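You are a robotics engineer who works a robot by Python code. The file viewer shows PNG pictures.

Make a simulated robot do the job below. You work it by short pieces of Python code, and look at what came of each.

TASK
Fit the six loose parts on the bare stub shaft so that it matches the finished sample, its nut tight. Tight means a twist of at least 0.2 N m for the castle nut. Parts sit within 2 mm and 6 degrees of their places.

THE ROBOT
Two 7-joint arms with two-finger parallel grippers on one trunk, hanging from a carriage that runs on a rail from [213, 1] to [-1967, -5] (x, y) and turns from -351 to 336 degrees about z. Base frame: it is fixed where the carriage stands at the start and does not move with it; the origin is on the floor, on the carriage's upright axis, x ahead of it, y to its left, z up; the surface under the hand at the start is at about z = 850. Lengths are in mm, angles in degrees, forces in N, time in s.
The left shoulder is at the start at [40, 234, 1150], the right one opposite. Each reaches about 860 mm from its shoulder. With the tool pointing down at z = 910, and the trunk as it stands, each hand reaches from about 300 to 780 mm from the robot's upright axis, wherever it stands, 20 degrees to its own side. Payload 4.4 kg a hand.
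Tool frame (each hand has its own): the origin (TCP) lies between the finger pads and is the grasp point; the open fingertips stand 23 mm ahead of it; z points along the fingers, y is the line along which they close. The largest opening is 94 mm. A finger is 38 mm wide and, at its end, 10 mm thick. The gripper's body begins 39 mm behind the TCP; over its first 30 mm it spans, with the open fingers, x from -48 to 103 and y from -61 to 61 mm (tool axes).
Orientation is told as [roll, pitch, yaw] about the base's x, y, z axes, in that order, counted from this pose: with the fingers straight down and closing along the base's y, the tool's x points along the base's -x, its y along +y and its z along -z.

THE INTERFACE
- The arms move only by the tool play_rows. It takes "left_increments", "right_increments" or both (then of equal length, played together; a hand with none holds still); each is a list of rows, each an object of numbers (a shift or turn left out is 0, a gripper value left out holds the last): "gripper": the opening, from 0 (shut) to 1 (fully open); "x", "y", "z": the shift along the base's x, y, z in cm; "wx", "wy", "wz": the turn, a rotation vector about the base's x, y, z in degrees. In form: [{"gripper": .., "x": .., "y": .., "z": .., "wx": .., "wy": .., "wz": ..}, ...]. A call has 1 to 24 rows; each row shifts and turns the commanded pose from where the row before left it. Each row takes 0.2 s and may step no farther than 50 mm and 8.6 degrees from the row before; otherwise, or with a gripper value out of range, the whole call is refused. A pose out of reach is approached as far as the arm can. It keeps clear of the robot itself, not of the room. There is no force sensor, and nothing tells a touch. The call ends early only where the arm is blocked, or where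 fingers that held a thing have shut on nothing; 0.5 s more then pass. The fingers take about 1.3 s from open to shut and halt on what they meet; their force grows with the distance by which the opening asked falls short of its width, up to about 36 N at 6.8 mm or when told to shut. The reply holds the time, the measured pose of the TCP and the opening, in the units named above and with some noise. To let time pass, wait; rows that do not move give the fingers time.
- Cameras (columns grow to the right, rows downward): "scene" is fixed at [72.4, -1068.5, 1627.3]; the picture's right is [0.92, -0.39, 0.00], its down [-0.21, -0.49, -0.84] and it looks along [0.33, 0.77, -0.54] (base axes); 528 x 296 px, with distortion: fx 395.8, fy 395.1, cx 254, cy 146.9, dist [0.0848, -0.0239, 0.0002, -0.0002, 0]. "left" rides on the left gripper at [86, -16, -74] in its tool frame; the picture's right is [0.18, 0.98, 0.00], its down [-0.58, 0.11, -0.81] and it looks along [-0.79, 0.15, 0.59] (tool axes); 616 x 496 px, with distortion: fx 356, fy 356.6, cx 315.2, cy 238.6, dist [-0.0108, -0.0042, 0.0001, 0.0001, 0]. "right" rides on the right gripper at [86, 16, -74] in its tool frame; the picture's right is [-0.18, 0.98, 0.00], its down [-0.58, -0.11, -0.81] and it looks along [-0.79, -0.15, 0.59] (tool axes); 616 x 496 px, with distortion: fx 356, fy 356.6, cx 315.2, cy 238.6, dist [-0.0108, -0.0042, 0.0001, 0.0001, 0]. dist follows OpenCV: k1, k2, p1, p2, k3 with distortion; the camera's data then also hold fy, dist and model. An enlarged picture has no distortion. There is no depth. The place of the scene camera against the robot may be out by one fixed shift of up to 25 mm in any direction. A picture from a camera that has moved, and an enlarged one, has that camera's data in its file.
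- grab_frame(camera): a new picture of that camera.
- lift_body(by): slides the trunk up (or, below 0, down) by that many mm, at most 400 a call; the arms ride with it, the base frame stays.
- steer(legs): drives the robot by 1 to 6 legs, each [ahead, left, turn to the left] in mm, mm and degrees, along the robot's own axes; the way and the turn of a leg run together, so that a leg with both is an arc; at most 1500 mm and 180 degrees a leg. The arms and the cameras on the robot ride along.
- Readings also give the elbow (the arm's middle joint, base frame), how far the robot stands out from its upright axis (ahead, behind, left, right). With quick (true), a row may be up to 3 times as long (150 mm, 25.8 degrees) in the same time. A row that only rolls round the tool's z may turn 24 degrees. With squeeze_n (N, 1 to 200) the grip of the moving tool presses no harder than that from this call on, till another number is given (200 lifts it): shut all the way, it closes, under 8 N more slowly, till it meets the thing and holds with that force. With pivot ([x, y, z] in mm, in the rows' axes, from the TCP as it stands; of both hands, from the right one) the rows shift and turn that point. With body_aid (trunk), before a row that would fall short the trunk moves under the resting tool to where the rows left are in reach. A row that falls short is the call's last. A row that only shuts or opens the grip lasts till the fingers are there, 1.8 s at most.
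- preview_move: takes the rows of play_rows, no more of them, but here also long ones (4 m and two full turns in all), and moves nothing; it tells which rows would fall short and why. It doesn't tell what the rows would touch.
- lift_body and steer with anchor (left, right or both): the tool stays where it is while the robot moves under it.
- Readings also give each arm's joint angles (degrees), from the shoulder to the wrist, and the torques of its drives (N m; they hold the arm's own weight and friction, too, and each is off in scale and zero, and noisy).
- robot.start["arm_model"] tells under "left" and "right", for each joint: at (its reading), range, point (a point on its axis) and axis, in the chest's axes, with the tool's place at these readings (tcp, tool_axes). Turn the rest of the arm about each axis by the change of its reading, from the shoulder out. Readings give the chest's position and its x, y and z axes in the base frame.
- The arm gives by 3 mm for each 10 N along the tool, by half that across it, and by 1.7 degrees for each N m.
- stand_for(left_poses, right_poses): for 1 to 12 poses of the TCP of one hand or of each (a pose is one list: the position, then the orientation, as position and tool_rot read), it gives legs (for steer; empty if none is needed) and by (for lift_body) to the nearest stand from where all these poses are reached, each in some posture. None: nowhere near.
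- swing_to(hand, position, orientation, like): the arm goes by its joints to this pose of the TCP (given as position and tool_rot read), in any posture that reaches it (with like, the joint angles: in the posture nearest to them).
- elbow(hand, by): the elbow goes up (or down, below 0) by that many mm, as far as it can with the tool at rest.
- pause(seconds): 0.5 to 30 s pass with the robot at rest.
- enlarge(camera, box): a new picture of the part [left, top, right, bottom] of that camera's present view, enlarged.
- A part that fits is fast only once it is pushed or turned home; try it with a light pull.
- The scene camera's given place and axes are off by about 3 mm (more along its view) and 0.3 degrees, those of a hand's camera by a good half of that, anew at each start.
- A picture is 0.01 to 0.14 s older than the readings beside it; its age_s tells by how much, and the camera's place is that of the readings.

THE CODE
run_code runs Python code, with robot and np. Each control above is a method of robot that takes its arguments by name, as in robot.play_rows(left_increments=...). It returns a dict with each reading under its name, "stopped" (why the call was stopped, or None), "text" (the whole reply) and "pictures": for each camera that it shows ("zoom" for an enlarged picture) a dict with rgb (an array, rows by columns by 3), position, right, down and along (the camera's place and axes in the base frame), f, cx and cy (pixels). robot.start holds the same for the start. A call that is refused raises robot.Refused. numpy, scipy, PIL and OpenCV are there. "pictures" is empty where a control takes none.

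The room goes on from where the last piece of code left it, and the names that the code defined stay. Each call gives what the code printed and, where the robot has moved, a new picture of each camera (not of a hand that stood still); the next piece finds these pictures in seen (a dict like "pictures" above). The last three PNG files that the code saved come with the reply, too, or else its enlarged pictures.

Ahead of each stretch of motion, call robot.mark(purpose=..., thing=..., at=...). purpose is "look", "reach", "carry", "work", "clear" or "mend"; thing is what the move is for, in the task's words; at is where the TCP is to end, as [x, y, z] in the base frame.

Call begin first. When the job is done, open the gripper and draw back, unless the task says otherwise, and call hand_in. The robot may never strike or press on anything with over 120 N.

Request:
begin()

```text
The code runs in /workdir/runs/start0.
t: 0.0
left_position: [541.7, 44.7, 1220.1]
left_tool_rot: [0.0, 0.0, 0.0]
left_opening: 94.0
left_joint angles: [102.2, 14.9, -69.7, 77.9, 97.5, -115.2, 66.8]
left_joint torques: [24.21, -1.24, 7.12, 0.17, -0.11, -0.11, 0.3]
left_elbow: [398.4, 301.5, 1238.3]
right_position: [407.4, -318.7, 1286.8]
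right_tool_rot: [0.0, -0.1, 0.0]
right_opening: 94.2
right_joint angles: [130.0, 57.5, -91.2, 104.1, -59.3, 115.2, -126.6]
right_joint torques: [8.68, -9.92, 10.14, -2.78, 0.13, -0.1, 0.04]
right_elbow: [214.4, -533.5, 1296.2]
trunk travel left (down, up): [-287.0, 483.0]
robot x, y, heading: [1.9, 3.9, -0.1]
stands out: [593.0, 94.0, 382.0, 605.0]
chest position: [-0.4, -0.7, 1151.6]
chest axes: [[1.0, 0.0, 0.0], [0.0, 1.0, 0.0], [0.0, 0.0, 1.0]]
at 0 s; pictures: scene, right, left
```

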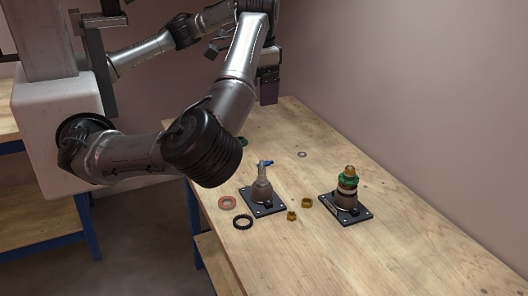

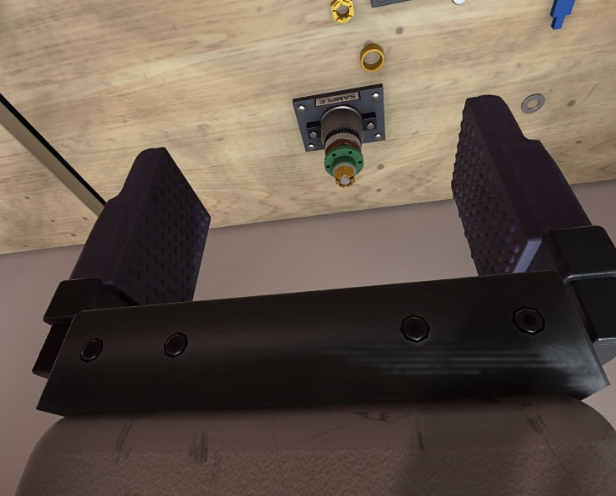

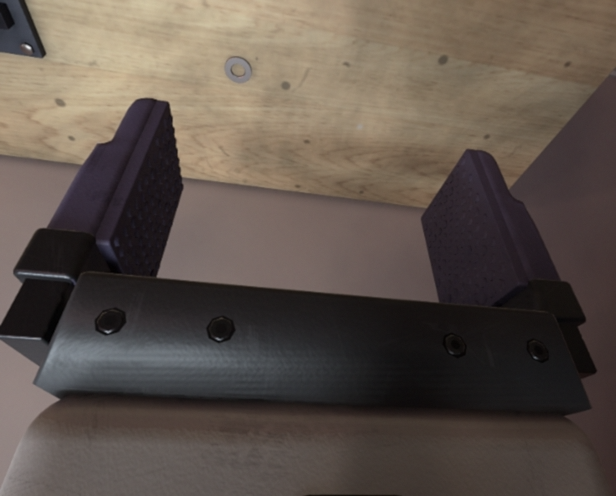

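```python
print(robot.start.keys())
print(robot.start['arm_model'])
for k,v in robot.start['pictures'].items():
    print(k,{a:b for a,b in v.items() if a!='rgb'})
z1=robot.enlarge(camera='scene',box=[200,130,380,240])
z2=robot.enlarge(camera='scene',box=[305,155,385,235])
z3=robot.enlarge(camera='right',box=[280,70,400,200])
print(z1['text'], z1['pictures']['zoom']['rgb'].shape)
```

```text
dict_keys(['stopped', 'text', 't', 'left_position', 'left_tool_rot', 'left_opening', 'left_joint angles', 'left_joint torques', 'left_elbow', 'right_position', 'right_tool_rot', 'right_opening', 'right_joint angles', 'right_joint torques', 'right_elbow', 'trunk travel left (down, up)', 'robot x, y, heading', 'stands out', 'chest position', 'chest axes', 'pictures', 'arm_model'])
{'left': {'at': [102.24, 14.88, -69.65, 77.86, 97.5, -115.17, 66.81], 'range': [[-66.0, 170.0], [-23.0, 147.0], [-147.0, 147.0], [2.0, 144.0], [-164.0, 164.0], [-115.0, 115.0], [-172.0, 172.0]], 'point': [[40.0, 161.4, 0.0], [40.0, 234.4, 0.0], [146.1, 263.2, 23.0], [398.8, 302.2, 89.0], [463.7, 229.3, 137.0], [542.6, 45.2, 231.1], [542.6, 45.2, 176.1]], 'axis': [[0.0, -1.0, 0.0], [-0.2121, 0.0, 0.9773], [-0.9445, -0.2568, -0.205], [0.2861, -0.336, -0.8973], [-0.3566, 0.8319, -0.4252], [-0.9191, -0.394, 0.0], [0.0, -0.0001, 1.0]], 'slides': [False, False, False, False, False, False, False], 'tcp': [542.6, 45.2, 69.1], 'tool_axes': [[-1.0, -0.0001, 0.0], [-0.0001, 1.0, 0.0001], [0.0, 0.0001, -1.0]]}, 'right': {'at': [129.96, 57.52, -91.25, 104.11, -59.26, 115.16, -126.61], 'range': [[-66.0, 170.0], [-23.0, 147.0], [-147.0, 147.0], [2.0, 144.0], [-164.0, 164.0], [-115.0, 115.0], [-172.0, 172.0]], 'point': [[40.0, -161.4, 0.0], [40.0, -234.3, 0.0], [86.2, -329.1, 38.8], [214.8, -533.5, 145.6], [288.6, -479.3, 204.3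], [408.1, -318.6, 298.4], [408.1, -318.6, 243.4]], 'axis': [[0.0, -1.0, 0.0], [0.6423, 0.0, -0.7665], [0.4116, -0.8436, 0.3449], [-0.6281, 0.0117, 0.7781], [0.5401, 0.7263, 0.4251], [-0.8025, 0.5967, 0.0002], [-0.0002, 0.0001, -1.0]], 'slides': [False, False, False, False, False, False, False], 'tcp': [408.1, -318.6, 136.4], 'tool_axes': [[-1.0, 0.0003, 0.0002], [0.0003, 1.0, 0.0001], [-0.0002, 0.0001, -1.0]]}}
scene {'position': array([   72.4, -1068.5,  1627.3]), 'right': array([ 0.9189, -0.3945,  0.    ]), 'down': array([-0.2125, -0.4948, -0.8426]), 'along': array([ 0.3325,  0.7743, -0.5385]), 'f': 395.8, 'cx': 254.0, 'cy': 146.9, 'fy': 395.1, 'dist': array([ 0.0848, -0.0239,  0.0002, -0.0002,  0.    ]), 'model': 'radial', 'age_s': 0.117}
right {'position': array([ 321.3, -300.7, 1362.5]), 'right': array([ 1.834e-01,  9.830e-01, -4.000e-04]), 'down': array([ 0.582 , -0.1083,  0.8059]), 'along': array([ 0.7923, -0.1481, -0.592 ]), 'f': 356.0, 'cx': 315.2, 'cy': 238.6, 'fy': 356.6, 'dist': array([-0.0108, -0.0042,  0.0001,  0.0001,  0.    ]), 'model': 'radial', 'age_s': 0.129}
left {'position': array([ 457.1,   29.7, 1295. ]), 'right': array([-0.1839,  0.9829,  0.0014]), 'down': array([0.5812, 0.1076, 0.8066]), 'along': array([ 0.7927,  0.1492, -0.5911]), 'f': 356.0, 'cx': 315.2, 'cy': 238.6, 'fy': 356.6, 'dist': array([-0.0108, -0.0042,  0.0001,  0.0001,  0.    ]), 'model': 'radial', 'age_s': 0.115}
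2.70 times; it has an f, cx and cy of its own (296, 528, 3)
at 0 s; pictures: 002_zoom.png, 003_zoom.png, 004_zoom.png
```

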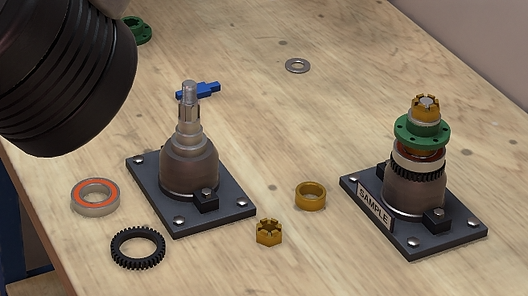

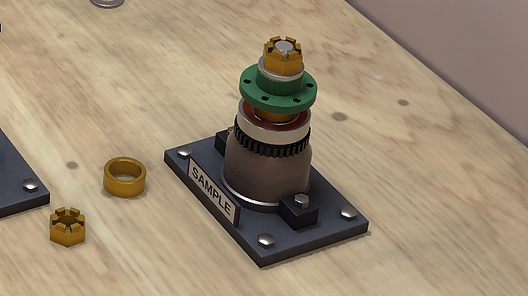

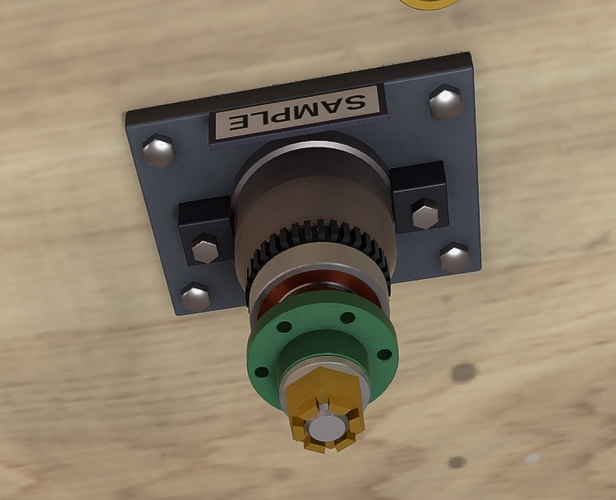

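```python
from PIL import Image
import cv2
def zoom(cam,box,name=None,scale=2):
    r=robot.enlarge(camera=cam,box=box)
    p=r['pictures']['zoom']
    if name:
        im=Image.fromarray(p['rgb']); im=im.resize((im.width*scale,im.height*scale),Image.LANCZOS); im.save(name)
    return p
zs=zoom('scene',[315,158,385,200],'a.png')
zb=zoom('scene',[225,155,305,203],'b.png')
zg=zoom('scene',[215,125,295,173],'c.png')
for p in (zs,zb,zg): print({a:b for a,b in p.items() if a!='rgb'})
```

```text
{'position': array([   72.4, -1068.5,  1627.3]), 'right': array([ 0.9189, -0.3945,  0.    ]), 'down': array([-0.2125, -0.4948, -0.8426]), 'along': array([ 0.3325,  0.7743, -0.5385]), 'f': 2790.3, 'cx': -408.3, 'cy': -77.6, 'age_s': 0.117}
{'position': array([   72.4, -1068.5,  1627.3]), 'right': array([ 0.9189, -0.3945,  0.    ]), 'down': array([-0.2125, -0.4948, -0.8426]), 'along': array([ 0.3325,  0.7743, -0.5385]), 'f': 2444.4, 'cx': 196.1, 'cy': -50.4, 'age_s': 0.117}
{'position': array([   72.4, -1068.5,  1627.3]), 'right': array([ 0.9189, -0.3945,  0.    ]), 'down': array([-0.2125, -0.4948, -0.8426]), 'along': array([ 0.3325,  0.7743, -0.5385]), 'f': 2440.3, 'cx': 257.9, 'cy': 135.0, 'age_s': 0.117}
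at 0 s; pictures: a.png, b.png, c.png
```

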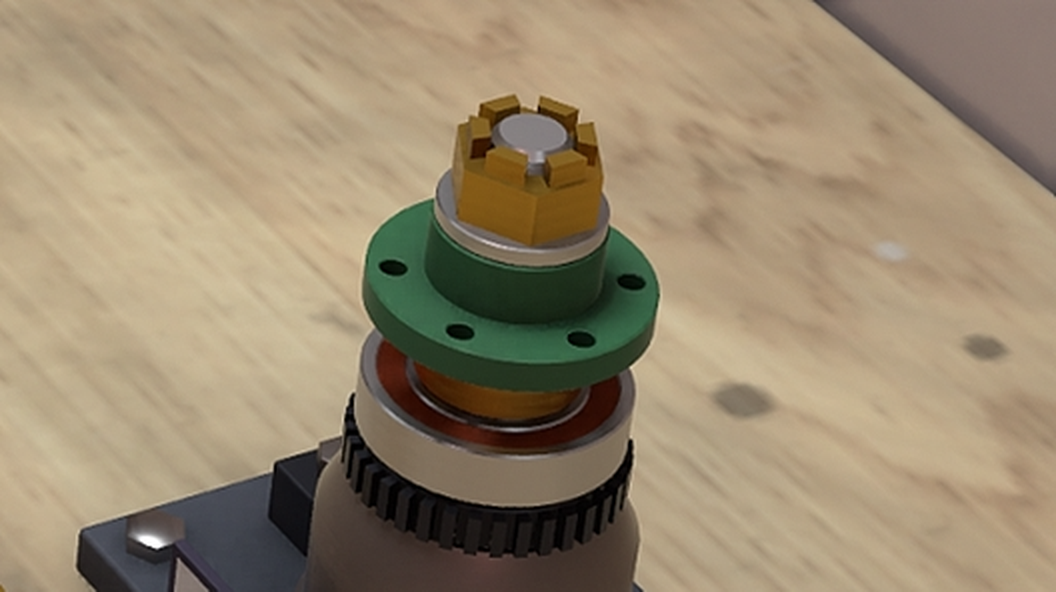

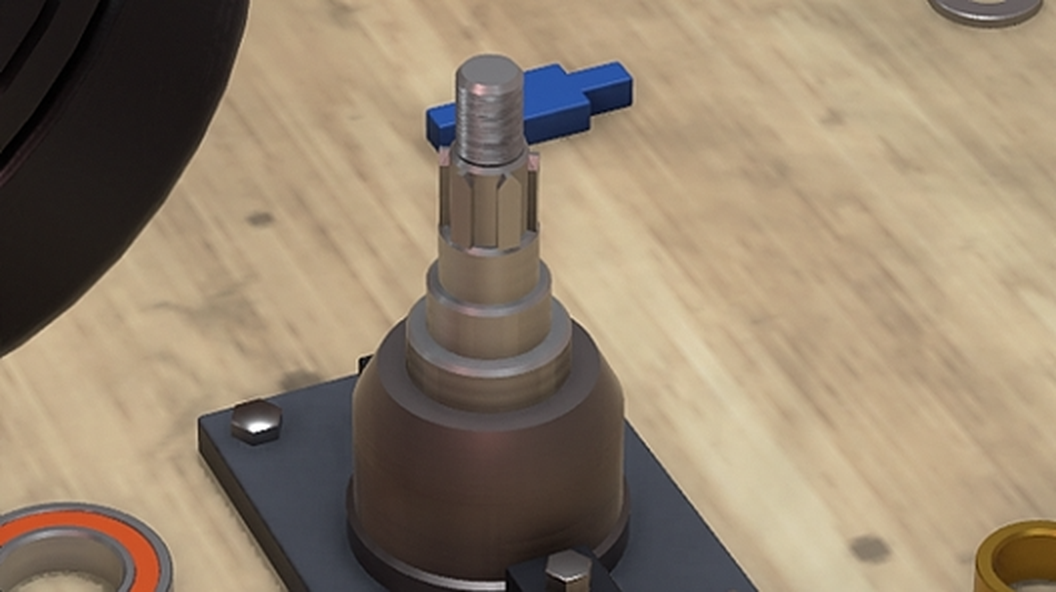

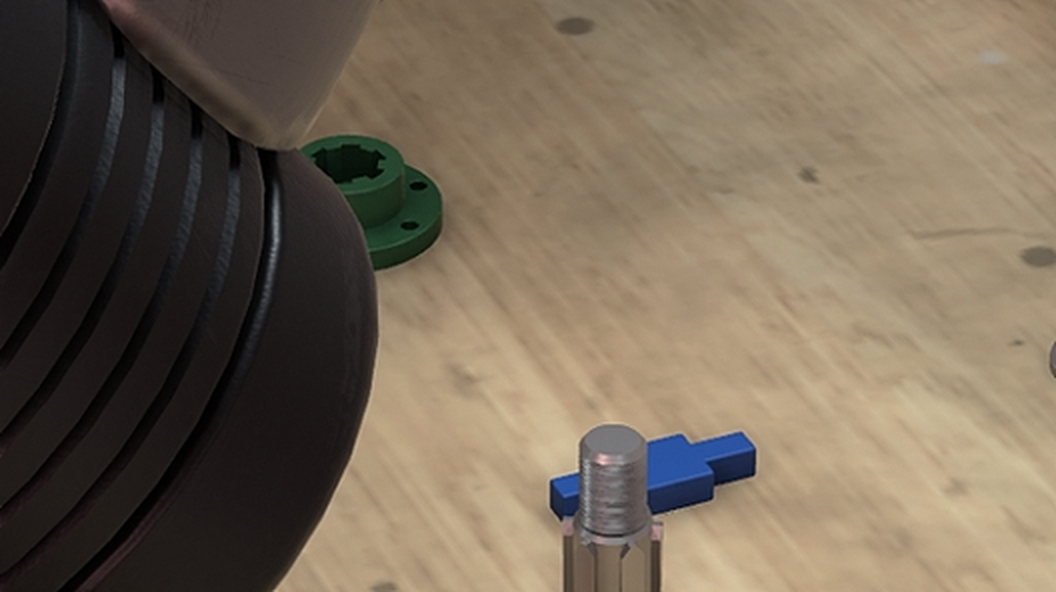

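```python
z4=zoom('scene',[205,188,285,236],'a.png')
z5=zoom('scene',[260,183,340,231],'b.png')
z6=zoom('right',[315,0,415,80],'c.png')
for p in (z4,z5,z6): print({a:b for a,b in p.items() if a!='rgb'})
```

```text
{'position': array([   72.4, -1068.5,  1627.3]), 'right': array([ 0.9189, -0.3945,  0.    ]), 'down': array([-0.2125, -0.4948, -0.8426]), 'along': array([ 0.3325,  0.7743, -0.5385]), 'f': 2452.8, 'cx': 319.4, 'cy': -254.4, 'age_s': 0.117}
{'position': array([   72.4, -1068.5,  1627.3]), 'right': array([ 0.9189, -0.3945,  0.    ]), 'down': array([-0.2125, -0.4948, -0.8426]), 'along': array([ 0.3325,  0.7743, -0.5385]), 'f': 2444.4, 'cx': -18.7, 'cy': -222.4, 'age_s': 0.117}
{'position': array([ 321.3, -300.7, 1362.5]), 'right': array([ 1.834e-01,  9.830e-01, -4.000e-04]), 'down': array([ 0.582 , -0.1083,  0.8059]), 'along': array([ 0.7923, -0.1481, -0.592 ]), 'f': 2177.2, 'cx': 1.4, 'cy': 1469.2, 'age_s': 0.129}
at 0 s; pictures: a.png, b.png, c.png
```

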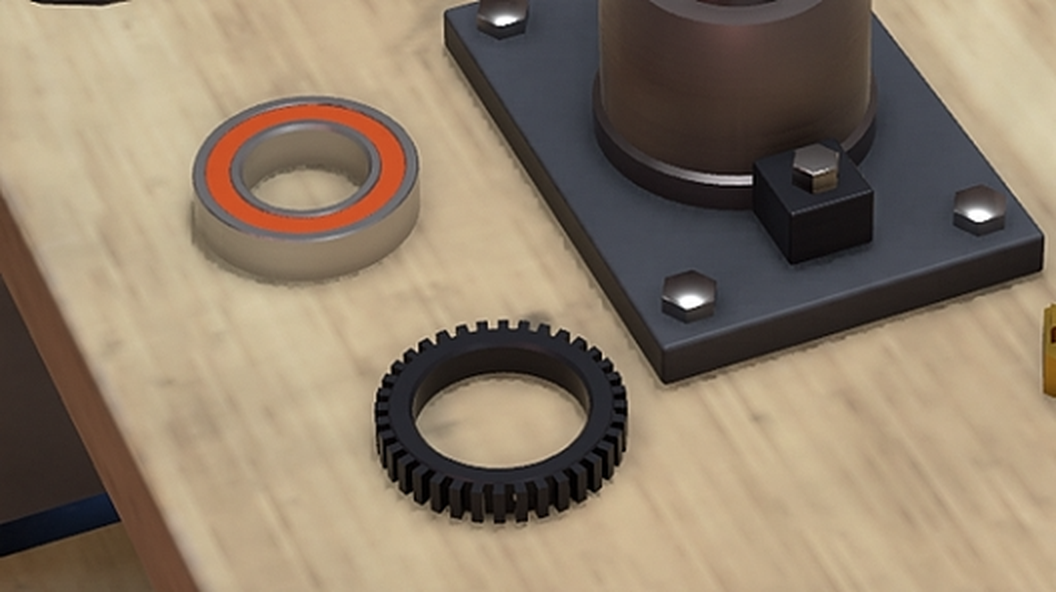

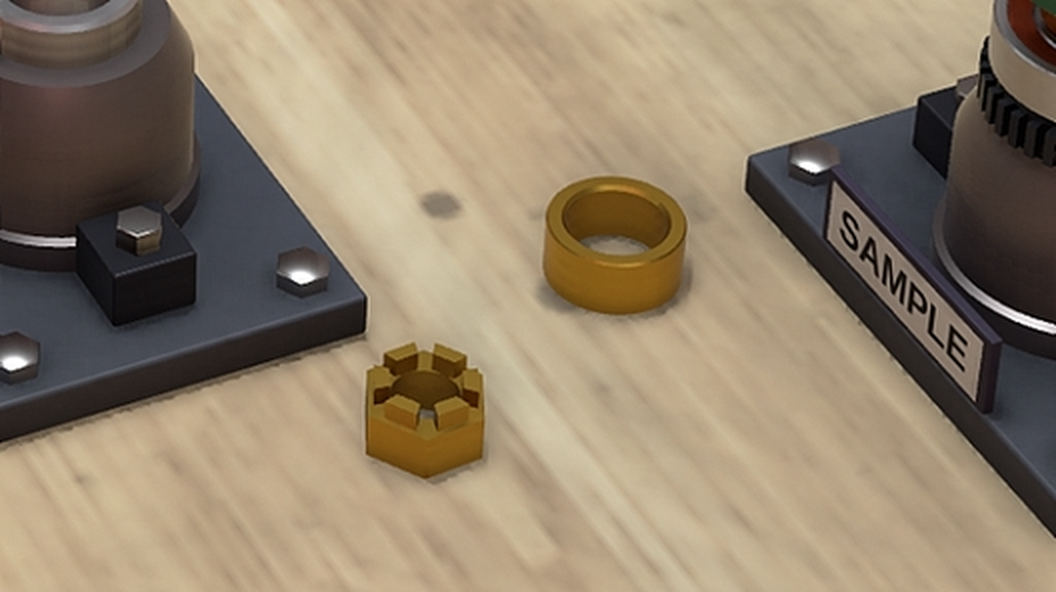

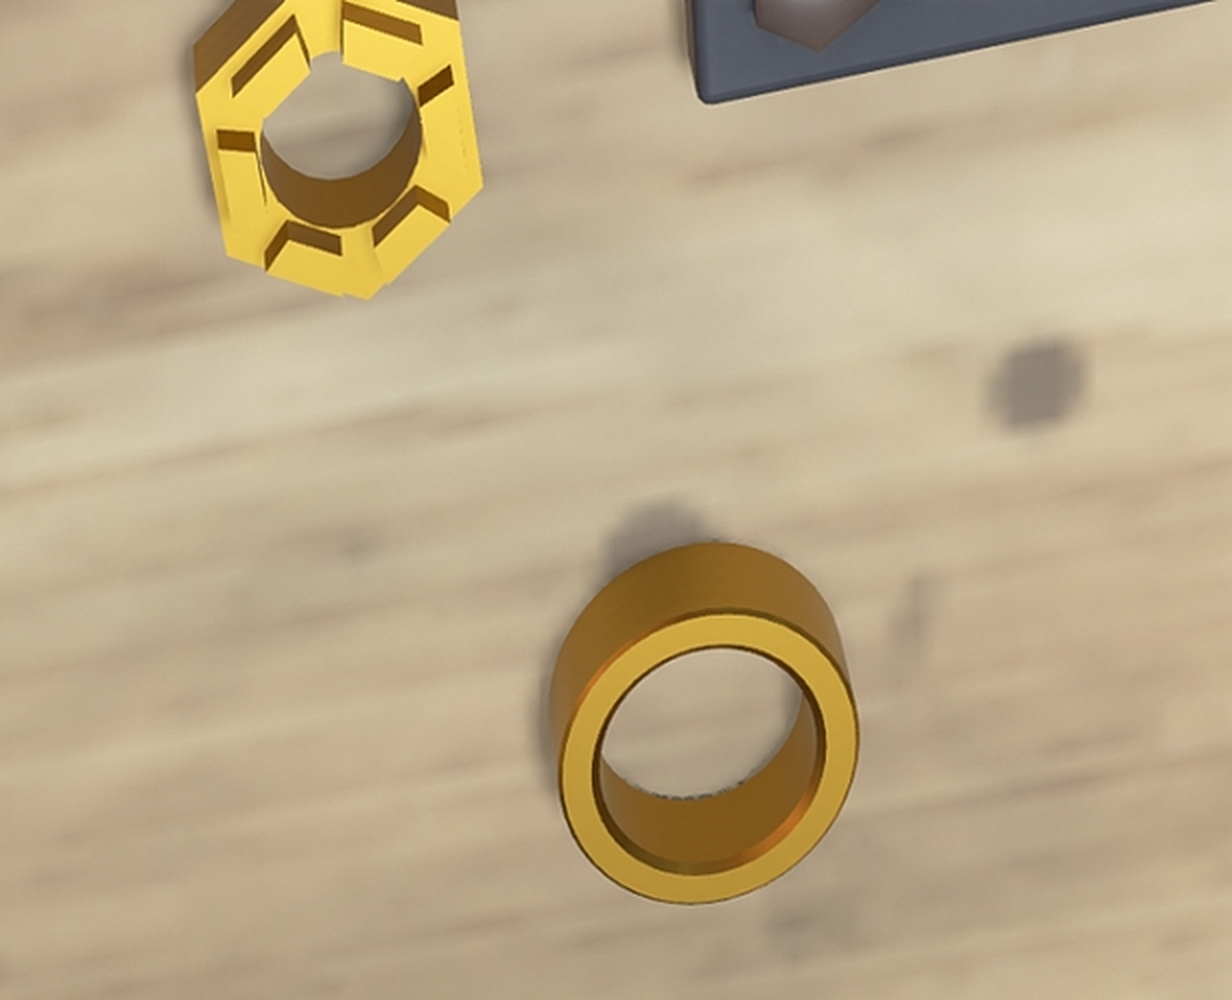

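```python
def ray(p,u,v):
    f=p['f']; fy=p.get('fy',f)
    if 'dist' in p and p['dist'] is not None:
        K=np.array([[f,0,p['cx']],[0,fy,p['cy']],[0,0,1]])
        x,y=cv2.undistortPoints(np.array([[[u,v]]],float),K,np.array(p['dist'],float))[0,0]
    else:
        x=(u-p['cx'])/f; y=(v-p['cy'])/fy
    d=x*np.array(p['right'])+y*np.array(p['down'])+np.array(p['along'])
    return np.array(p['position'],float), d/np.linalg.norm(d)
def hit(p,u,v,z):
    o,d=ray(p,u,v); return o+d*(z-o[2])/d[2]
def proj(p,P):
    P=np.atleast_2d(P)-np.array(p['position'])
    x=P@np.array(p['right']); y=P@np.array(p['down']); z=P@np.array(p['along'])
    x=x/z;y=y/z
    if 'dist' in p and p['dist'] is not None:
        k1,k2,p1,p2,k3=p['dist']; r2=x*x+y*y; s=1+k1*r2+k2*r2*r2+k3*r2**3
        x,y=x*s+2*p1*x*y+p2*(r2+2*x*x), y*s+p1*(r2+2*y*y)+2*p2*x*y
    return np.c_[x*p['f']+p['cx'], y*p.get('fy',p['f'])+p['cy']]
def h2(U,V,s=2): return ((U+.5)/s-.5,(V+.5)/s-.5)
def tri(rays):
    A=np.zeros((3,3));b=np.zeros(3)
    for o,d in rays:
        M=np.eye(3)-np.outer(d,d);A+=M;b+=M@o
    P=np.linalg.solve(A,b)
    return P,[np.linalg.norm(np.cross(P-o,d)) for o,d in rays]
np.set_printoptions(precision=2,suppress=True)
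print('knot',hit(z6,*h2(1038,385),850),hit(z5,*h2(440,205),850))
print('spacer top',tri([ray(z6,*h2(709,759)),ray(z5,*h2(616,222))]))
z7=zoom('right',[490,60,590,140],'a.png')
z8=zoom('left',[200,30,300,110],'b.png')
z9=zoom('scene',[270,130,350,178],'c.png')
```

```text
knot [ 559.33 -228.98  850.  ] [ 543.17 -267.67  850.  ]
spacer top (array([ 600.95, -265.06,  826.73]), [np.float64(5.278669644235429), np.float64(5.278669644235526)])
at 0 s; pictures: a.png, b.png, c.png
```

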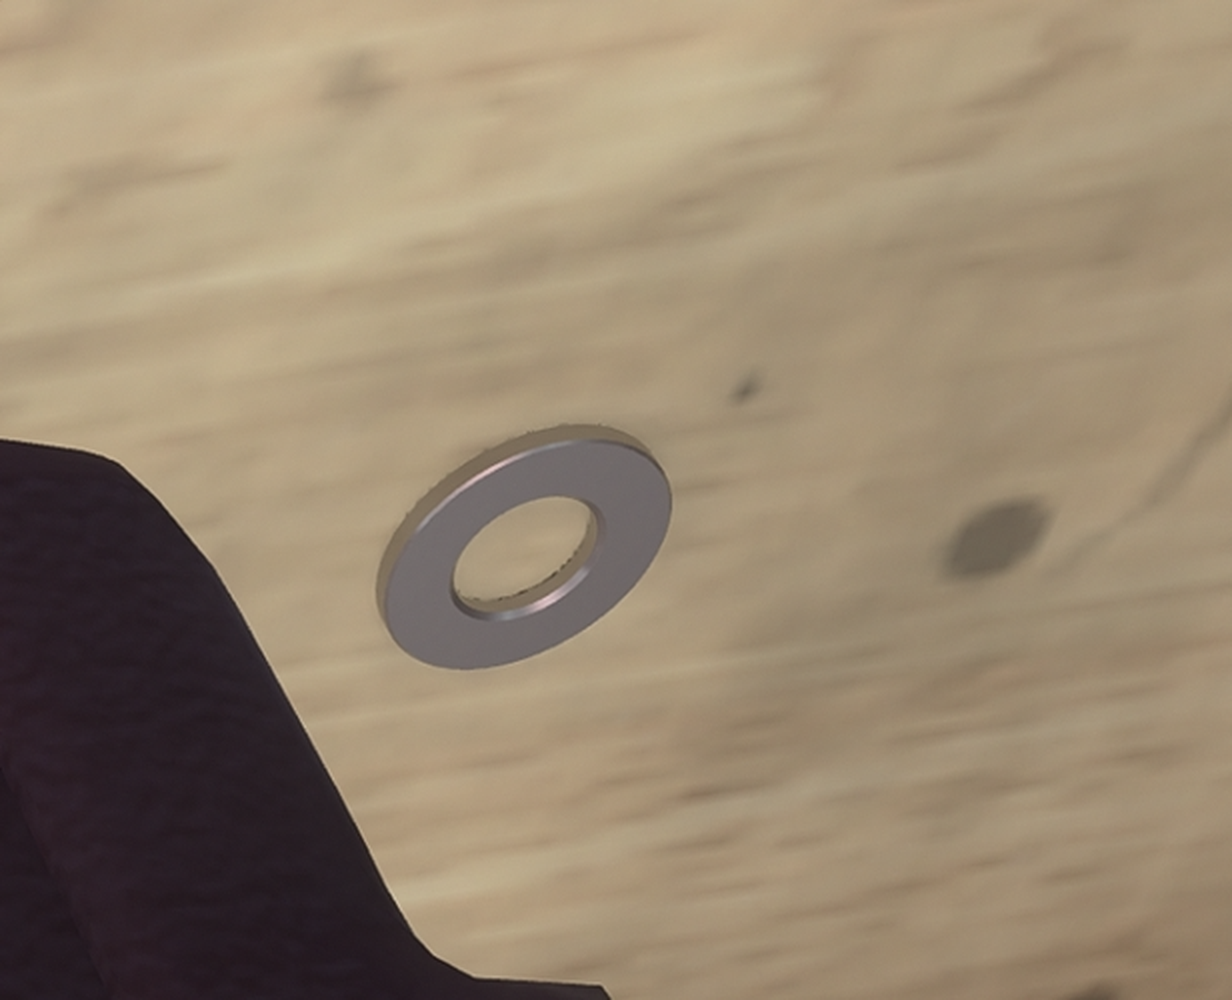

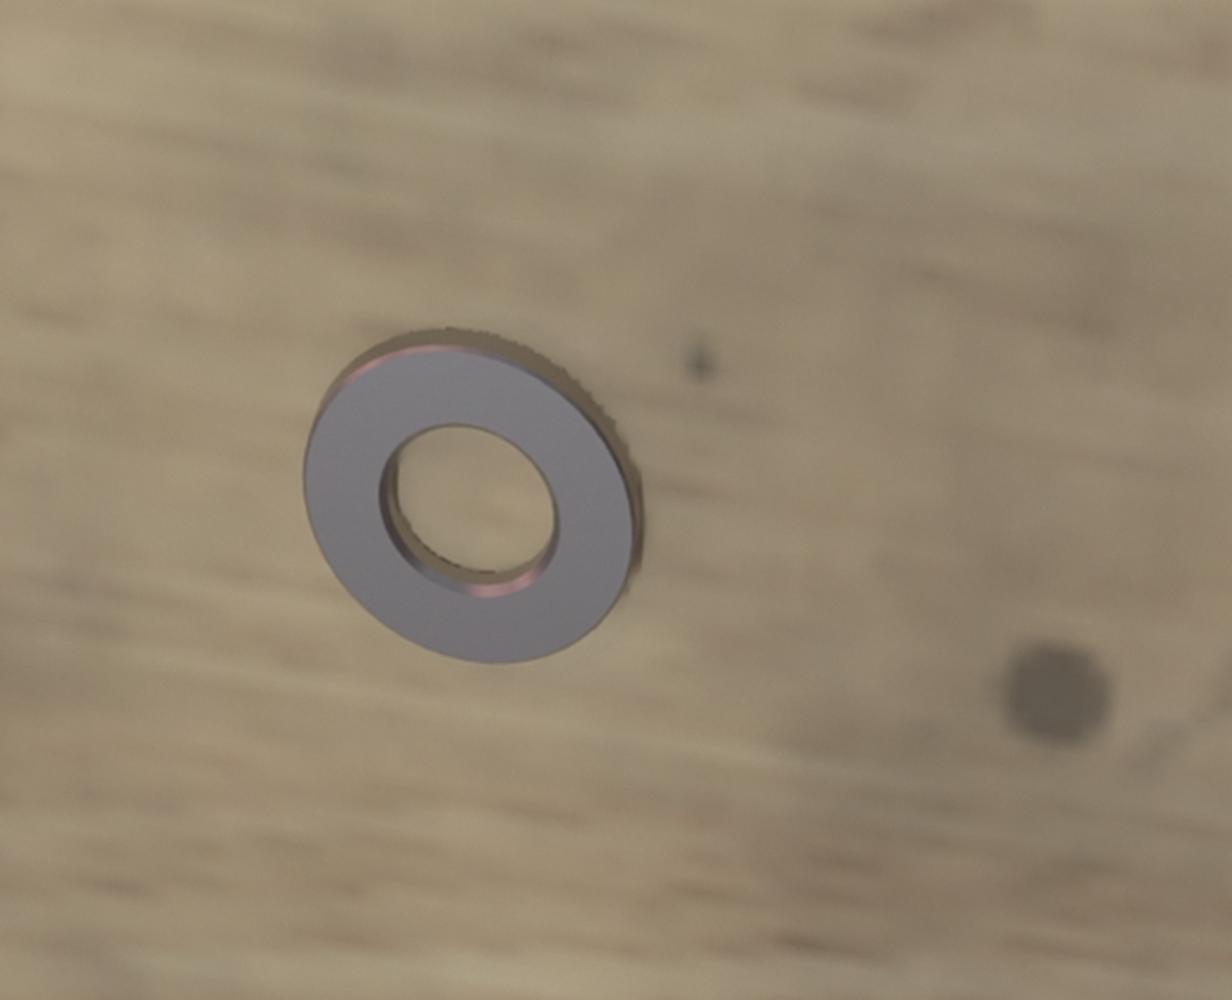

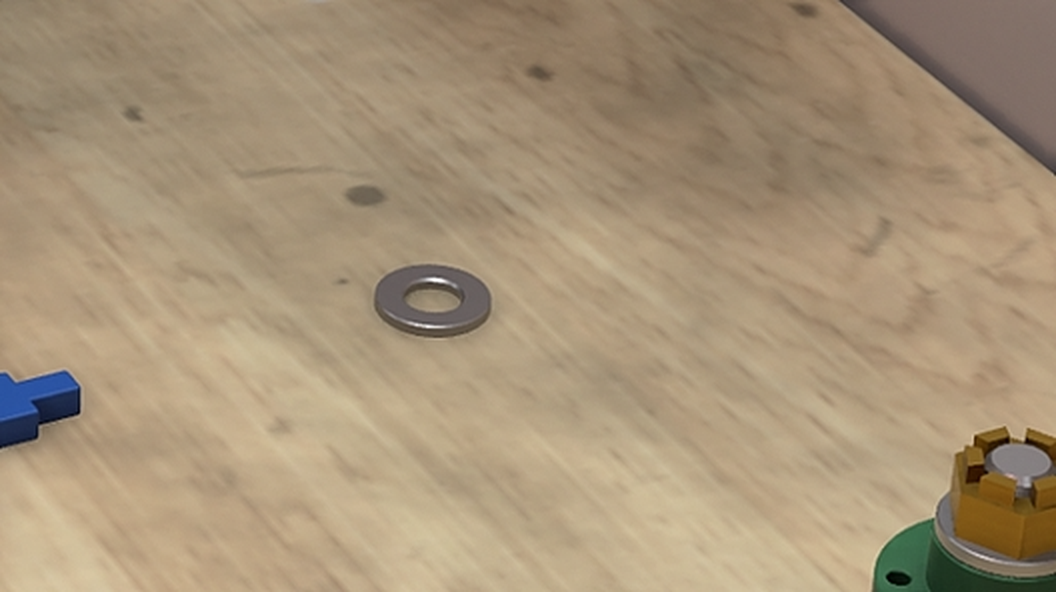

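```python
W=tri([ray(z7,*h2(528,556)),ray(z8,*h2(468,507))]);print(W)
K1=tri([ray(z7,*h2(996,538)),ray(z8,*h2(1056,694))]);print(K1)
K2=tri([ray(z7,*h2(745,388)),ray(z8,*h2(700,363))]);print(K2)
for P,uv in ((W[0],(433,295)),(K1[0],(365,195)),(K2[0],(342,281))):
    o,d=ray(z9,*h2(*uv)); print(hit(z9,*h2(*uv),P[2])-P, (P-o)-((P-o)@d)*d)
z10=zoom('right',[285,75,395,200],'a.png')
z11=zoom('scene',[305,180,385,228],'b.png')
z12=zoom('left',[0,0,110,120],'c.png')
```

```text
(array([704.78, -21.88, 860.85]), [np.float64(0.9464341058850457), np.float64(0.946434105885083)])
(array([716.05,  39.78, 857.3 ]), [np.float64(1.0531736657891424), np.float64(1.0531736657892359)])
(array([687.68,   0.44, 856.54]), [np.float64(1.120764437879447), np.float64(1.1207644378796628)])
[-22.63 -52.43   0.  ] [ 2.   18.78 25.94]
[-23.49 -54.85   0.  ] [ 1.99 18.34 26.69]
[-22.53 -52.48   0.  ] [ 2.54 18.22 25.98]
at 0 s; pictures: a.png, b.png, c.png
```

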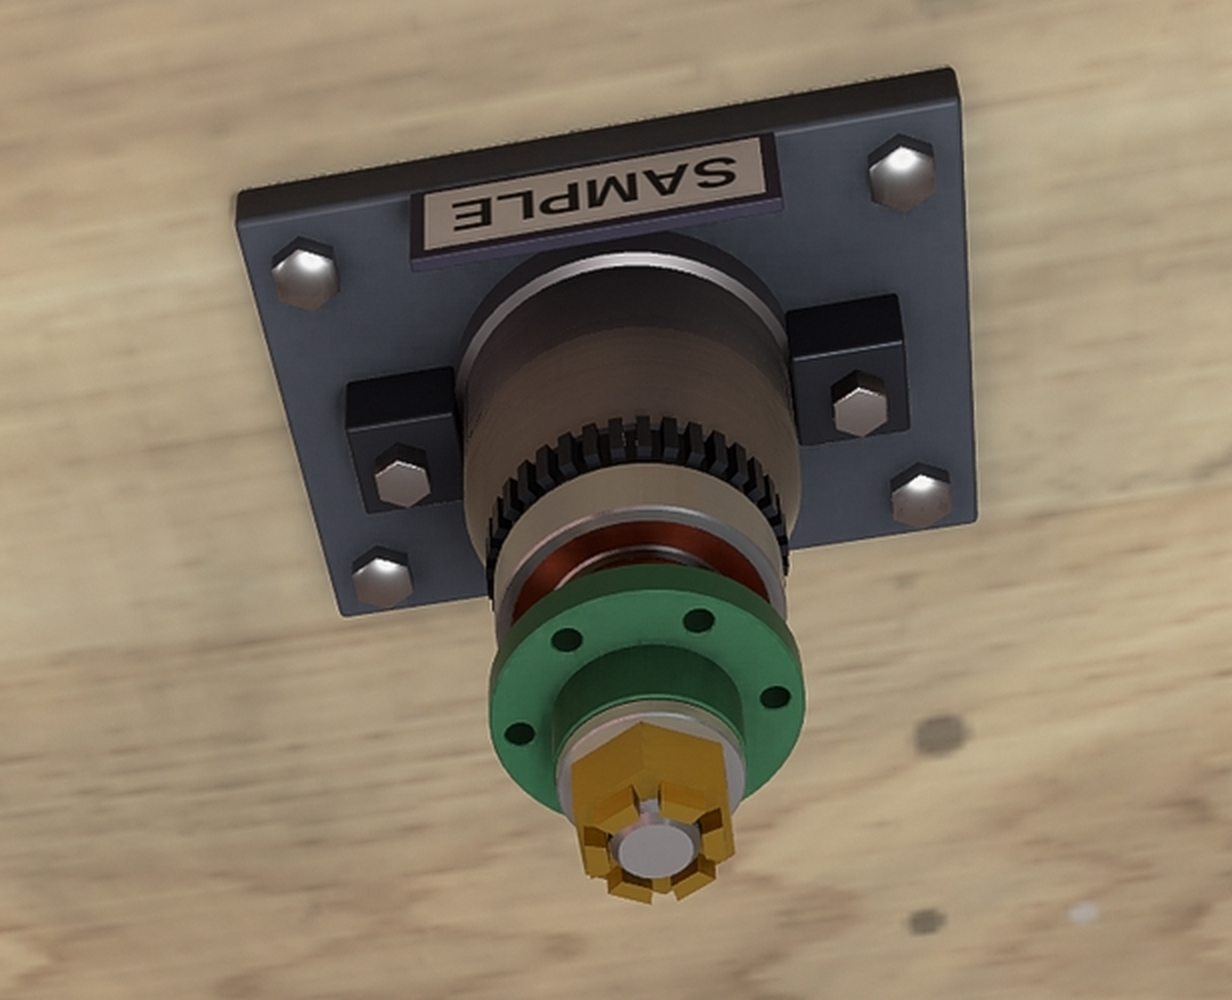

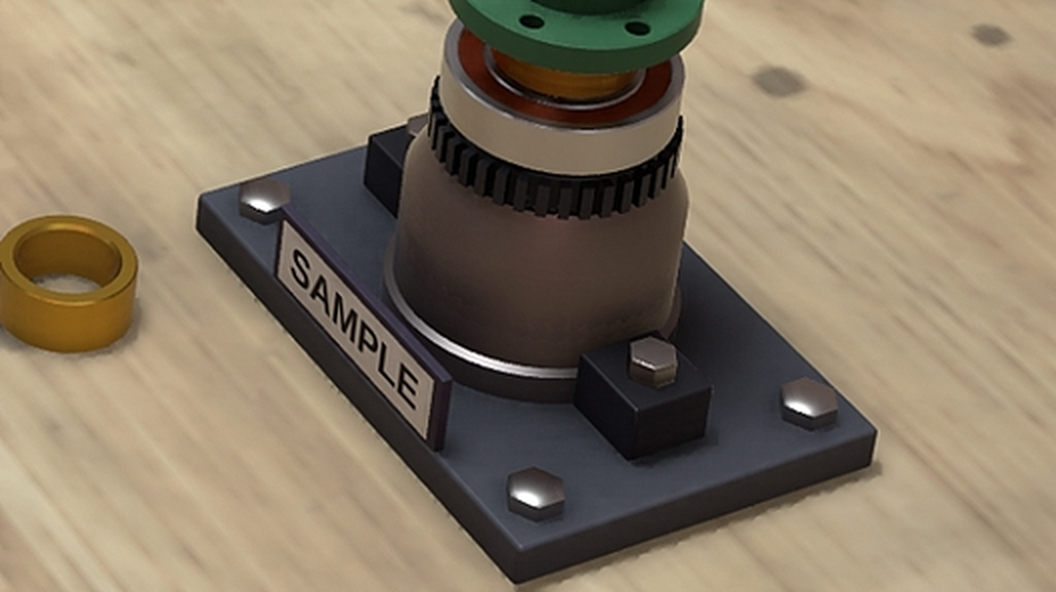

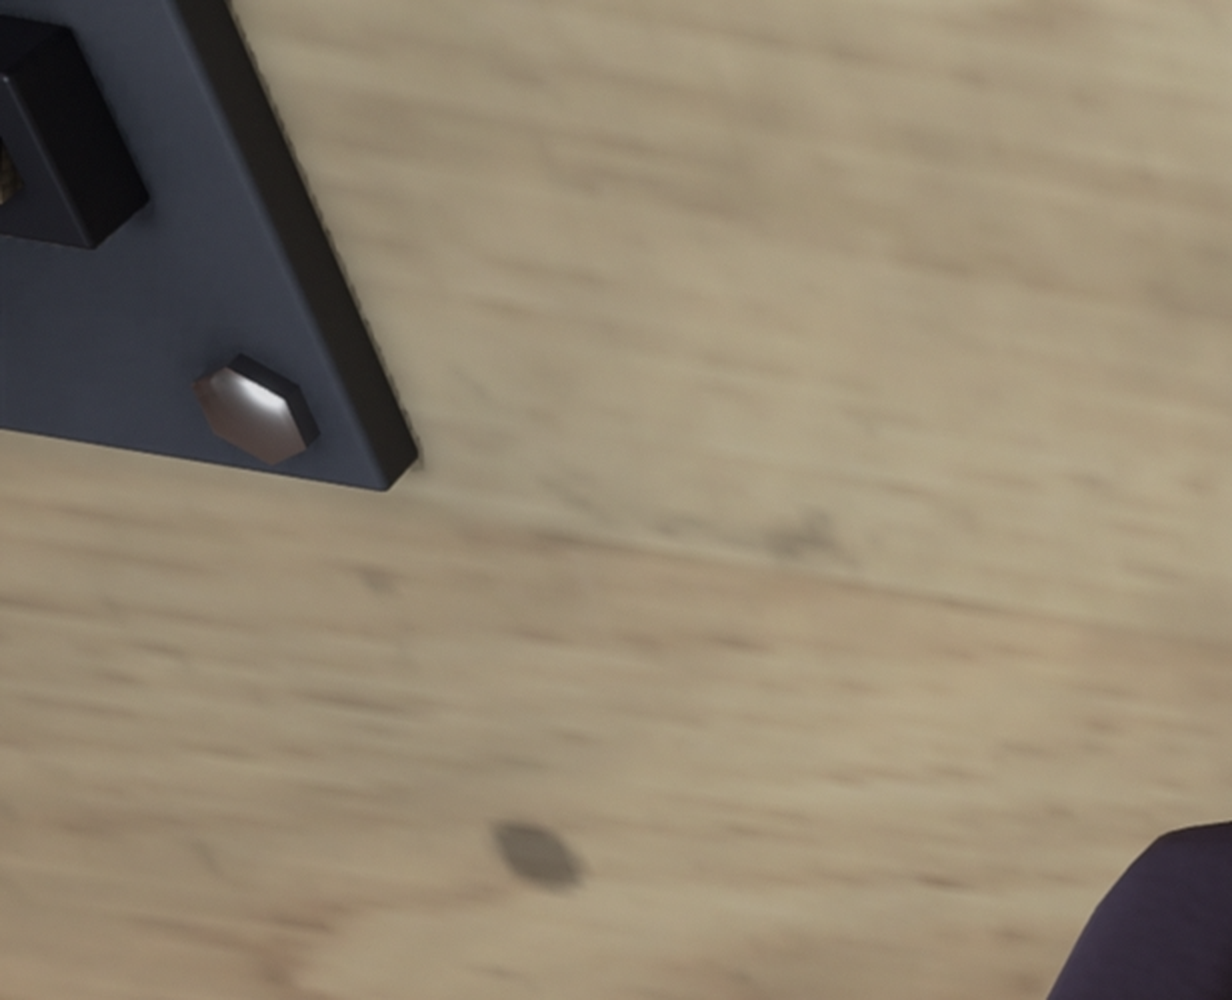

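```python
from scipy.optimize import least_squares
from scipy.spatial.transform import Rotation as Rot
def adj(p,dt,dr):
    q=dict(p); R=Rot.from_rotvec(np.radians(dr)).as_matrix()
    q['position']=np.array(p['position'])+dt
    for k in('right','down','along'): q[k]=R@np.array(p[k])
    return q
F=[ (0,[('r',z7,528,556),('l',z8,468,507),('s',z9,433,295)]),
 (1,[('r',z7,996,538),('l',z8,1056,694),('s',z9,365,195)]),
 (1,[('r',z7,745,388),('l',z8,700,363),('s',z9,342,281)]),
 (1,[('r',z6,1038,385),('s',z5,440,205)]),
 (0,[('r',z6,709,759),('s',z5,616,222)]),
 (0,[('r',z10,656,851),('s',zs,532,132)]),
 (1,[('r',z10,941,735),('s',z11,778,81),('l',z12,537,853)]),
 (1,[('r',z10,927,921),('s',z11,990,35)]),
 (0,[('r',z10,306,281),('s',z11,537,487)]),
 (0,[('r',z10,902,180),('s',z11,264,194)]),
 (0,[('r',z10,384,582),('s',z11,809,397)]),
 (0,[('r',z10,921,500),('l',z12,250,415)]),
 (0,[('r',z10,402,483),('s',z11,653,352)]),
 (0,[('r',z10,519,734),('s',zs,581,339)]),
 (0,[('r',z10,567,640),('s',zs,459,331)]),
 (0,[('r',z10,698,620),('s',zs,393,268)]),
]
def res(x):
    c={'s':(x[0:3],x[3:6]),'r':(x[6:9],x[9:12]),'l':(x[12:15],x[15:18])}; zt=x[18]
    r=[x[0:3]/15,x[3:6]/0.2,x[6:9]/1.2,x[9:12]/0.12,x[12:15]/1.2,x[15:18]/0.12,[(zt-850)/5]]
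    for i,(t,obs) in enumerate(F):
        P=x[19+3*i:22+3*i]
        if t: r.append([(P[2]-zt)/0.1])
        for cn,p,U,V in obs:
            r.append((proj(adj(p,*c[cn]),P)[0]-h2(U,V))/1.0)
    return np.concatenate(r)
x0=np.r_[np.zeros(18),850,np.concatenate([tri([ray(p,*h2(U,V)) for _,p,U,V in o])[0] for t,o in F])]
s=least_squares(res,x0); x=s.x
print(s.cost,x[:19]); print(x[19:].reshape(-1,3))
print(np.sqrt(np.diag(np.linalg.inv(s.jac.T@s.jac)))[:19])
SC=(x[0:3].copy(),x[3:6].copy()); ZT=x[18]
S=lambda p: adj(p,*SC)
```

```text
9.866399169375445 [  7.11  12.63  10.6    0.56   0.12  -0.07   0.65  -0.72  -0.5   -0.13
  -0.05  -0.1   -0.69   0.64   0.35  -0.02  -0.     0.07 851.43]
[[ 708.5   -22.07  855.54]
 [ 720.24   40.43  851.42]
 [ 691.08    0.48  851.42]
 [ 559.57 -231.5   851.43]
 [ 586.24 -270.46  867.07]
 [ 680.53 -327.08  999.89]
 [ 801.62 -266.2   851.43]
 [ 865.1  -272.3   851.43]
 [ 643.26 -385.53  868.84]
 [ 642.58 -269.39  868.81]
 [ 719.32 -384.97  868.41]
 [ 719.78 -269.06  867.15]
 [ 680.82 -373.45  886.44]
 [ 680.58 -350.9   965.04]
 [ 660.04 -338.97  965.09]
 [ 660.21 -315.5   964.65]]
[3.18 5.24 3.27 0.11 0.12 0.11 1.03 1.12 1.03 0.09 0.09 0.09 1.03 1.13
 1.02 0.1  0.11 0.1  2.75]
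at 0 s; pictures: none, as the robot has not moved
```

```python
def H(p,U,V,z): return hit(p,*h2(U,V),z)
def dia(p,a,b,z): 
    A=H(p,*a,z);B=H(p,*b,z); return (A+B)/2, np.linalg.norm(A-B)
print('shaft top',H(S(zb),490,72,1000))
print('ring',dia(S(z4),(375,405),(629,405),ZT+10),dia(S(z4),(412,407),(592,407),ZT+10))
print('bearing',dia(S(z4),(193,170),(419,166),ZT+14),dia(S(z4),(240,170),(372,166),ZT+14))
print('spacer',dia(S(z5),(545,221),(688,223),ZT+16),dia(S(z5),(565,221),(670,223),ZT+16))
print('nut',dia(S(z5),(366,385),(485,385),ZT+18))
print('hub',dia(S(zg),(297,163),(404,163),ZT+24))
print('blue',H(S(zg),650,475,ZT+10))
# shaft profile
def zat(p,U,V,xy):
    o,d=ray(p,*h2(U,V)); t=((np.array(xy)-o[:2])@d[:2])/(d[:2]@d[:2]); P=o+t*d
    return P[2], np.cross(np.r_[d[:2]/np.linalg.norm(d[:2]),0],np.r_[P[:2]-xy,0])[2]
SH=H(S(zb),490,72,1000)[:2]
for n,uv in dict(thr=(456,100),thr2=(525,100),spl=(440,160),spl2=(540,160),s1=(438,235),s1b=(540,235),s2=(427,283),s2b=(551,283),s3=(406,328),s3b=(572,328),bell=(353,420),bell2=(625,420)).items(): print(n,np.round(zat(S(zb),*uv,SH),1))
```

```text
shaft top [ 469.22 -199.18 1000.  ]
ring (array([ 379.95, -267.44,  861.43]), np.float64(58.359923471207445)) (array([ 379.7 , -268.06,  861.43]), np.float64(41.33670482713497))
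bearing (array([ 366.03, -174.84,  865.43]), np.float64(54.88482732078822)) (array([ 366.03, -174.84,  865.43]), np.float64(32.03955271958919))
spacer (array([ 585.95, -270.87,  867.43]), np.float64(34.67830773911632)) (array([ 586.17, -270.97,  867.43]), np.float64(25.446781476045818))
nut (array([ 514.75, -306.22,  869.43]), np.float64(27.657967630035166))
hub (array([534.4 , 138.73, 875.43]), np.float64(32.618091359342245))
blue [556.58 -32.02 861.43]
thr [992.1   7.9]
thr2 [992.2  -8.2]
spl [975.   11.6]
spl2 [975.2 -11.9]
s1 [953.3  12.1]
s1b [953.5 -12.1]
s2 [939.2  14.8]
s2b [939.4 -14.9]
s3 [925.8  19.8]
s3b [926.2 -20. ]
bell [898.3  32.9]
bell2 [899.  -33.3]
at 0 s; pictures: none, as the robot has not moved
```

```python
g1=zoom('scene',[185,20,345,115],'a.png')
g2=zoom('scene',[228,60,308,110],'b.png')
g3=zoom('right',[0,60,616,496],'c.png')
def tool2base(pos,rpy,P):
    R=Rot.from_euler('xyz',rpy,degrees=True).as_matrix()@np.diag([-1,1,-1.])
    return np.array(pos)+np.atleast_2d(P)@R.T
for P in ([0,-47,0],[0,-47,23],[0,-57,23],[19,-57,23],[-19,-57,23],[0,-61,-39],[-48,0,-69]):
    print(P,proj(S(g2),tool2base(robot.start['right_position'],[0,0,0],P))*2)
```

```text
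[0, -47, 0] [[531.86 417.03]]
[0, -47, 23] [[530.15 534.3 ]]
[0, -57, 23] [[553.94 556.99]]
[19, -57, 23] [[456.65 576.5 ]]
[-19, -57, 23] [[649.77 537.77]]
[0, -61, -39] [[569.74 238.9 ]]
[-48, 0, -69] [[667.65 -79.05]]
at 0 s; pictures: a.png, b.png, c.png
```

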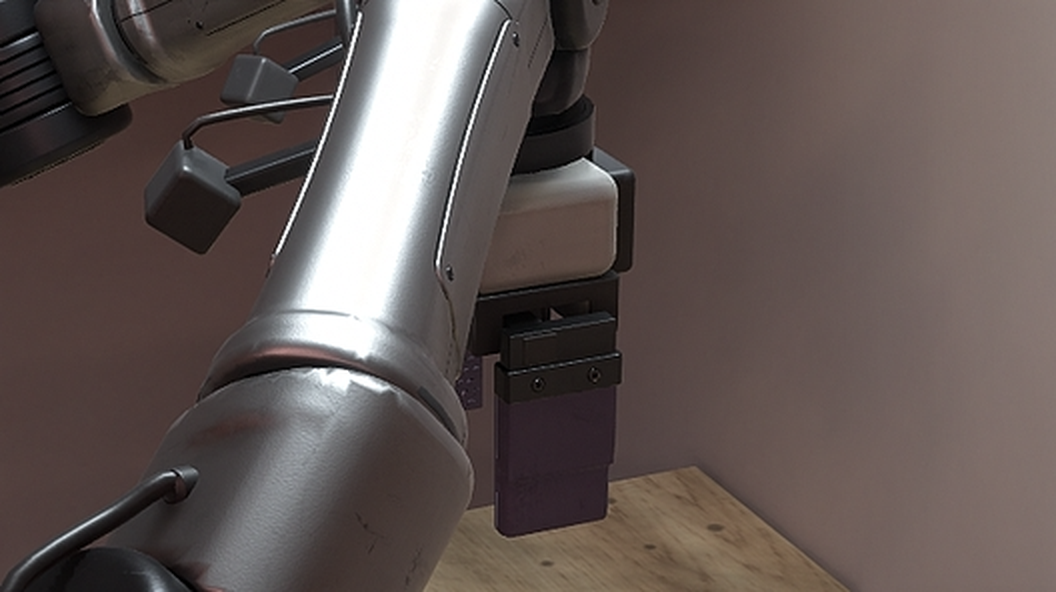

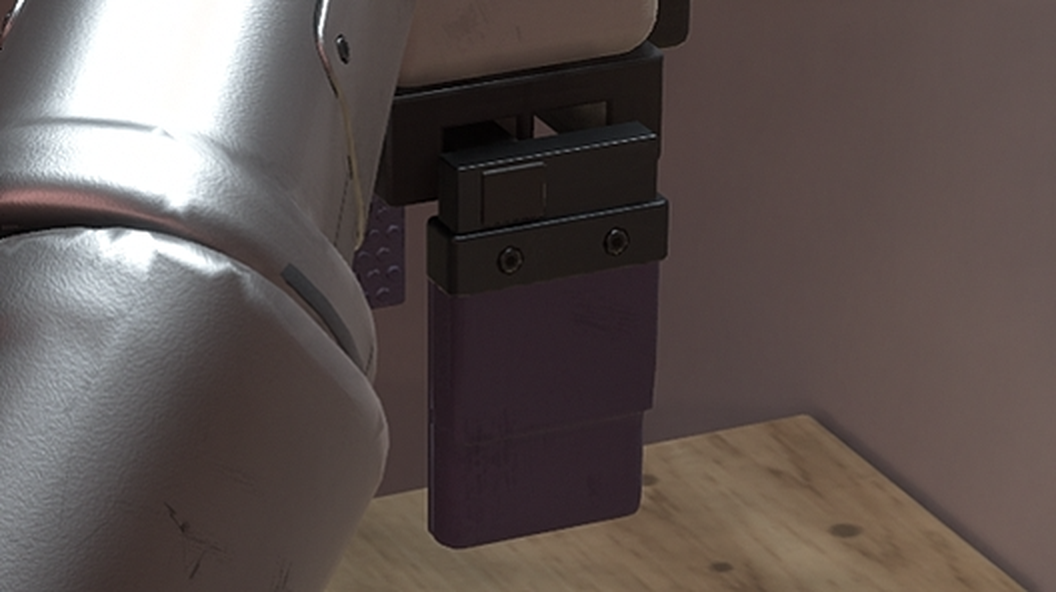

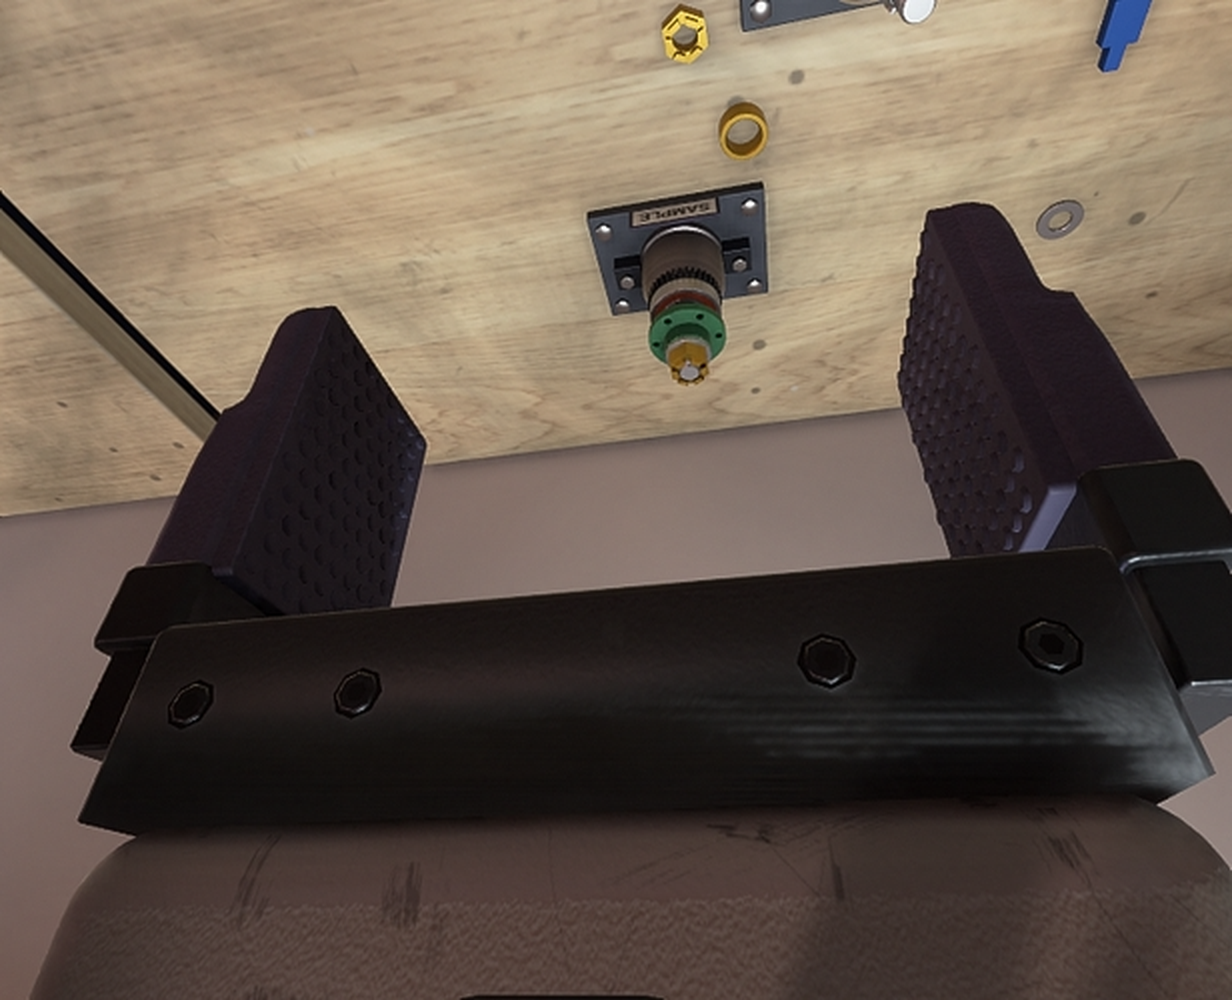

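```python
for i in range(4):
    r=robot.grab_frame(camera='right')
    p=r['pictures']['right']
    print([k for k in r.keys()] if i==0 else '',r.get('right_position'),r.get('right_tool_rot'),p['position'],np.round(p['along'],4).tolist())
def Rtool(rpy): return Rot.from_euler('xyz',rpy,degrees=True).as_matrix()@np.diag([-1,1,-1.])
def intool(p,pos,rpy):
    R=Rtool(rpy); q=dict(p); q['position']=R.T@(np.array(p['position'])-pos)
    for k in('right','down','along'): q[k]=R.T@np.array(p[k])
    return q
gt=intool(g3,np.array(robot.start['right_position']),robot.start['right_tool_rot'])
print(gt['position'])
print('rail edge',H(gt,165,627,-39),H(gt,1105,547,-39))
print('tips',H(gt,334,306,23),H(gt,427,443,23),H(gt,928,210,23),H(gt,897,380,23))
def hitax(p,u,v,ax,val):
    o,d=ray(p,u,v); return o+d*(val-o[ax])/d[ax]
for uv in((79,821),(1215,773)): print(hitax(gt,*h2(*uv),0,26))
z13=zoom('right',[400,0,500,60],'a.png')
print(robot.stand_for(right_poses=[[708,-22,874,0,0,0]])['text'])
print(robot.stand_for(left_poses=[[708,-22,874,0,0,0],[469,-199,1020,0,0,0]])['text'])
```

```text
['stopped', 'text', 'taken', 'pictures'] None None [ 321.3 -300.7 1362.5] [0.7923, -0.1481, -0.592]
 None None [ 321.3 -300.7 1362.5] [0.7923, -0.1481, -0.592]
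 None None [ 321.3 -300.7 1362.5] [0.7923, -0.1481, -0.592]
 None None [ 321.3 -300.7 1362.5] [0.7923, -0.1481, -0.592]
[ 85.97  18.   -75.85]
rail edge [ 18.54 -53.01 -39.  ] [ 17.86  53.96 -39.  ]
tips [ 16.57 -48.64  23.  ] [-21.92 -48.13  23.  ] [16.82 51.93 23.  ] [-20.68  51.55  23.  ]
[ 26.   -45.42 -62.54]
[ 26.    49.91 -62.58]
legs: [[147.7, 0.4, 0.0]]
by: -100.0
legs: [[209.4, 0.5, 0.0]]
by: 0.0
at 0 s; pictures: scene, a.png
```

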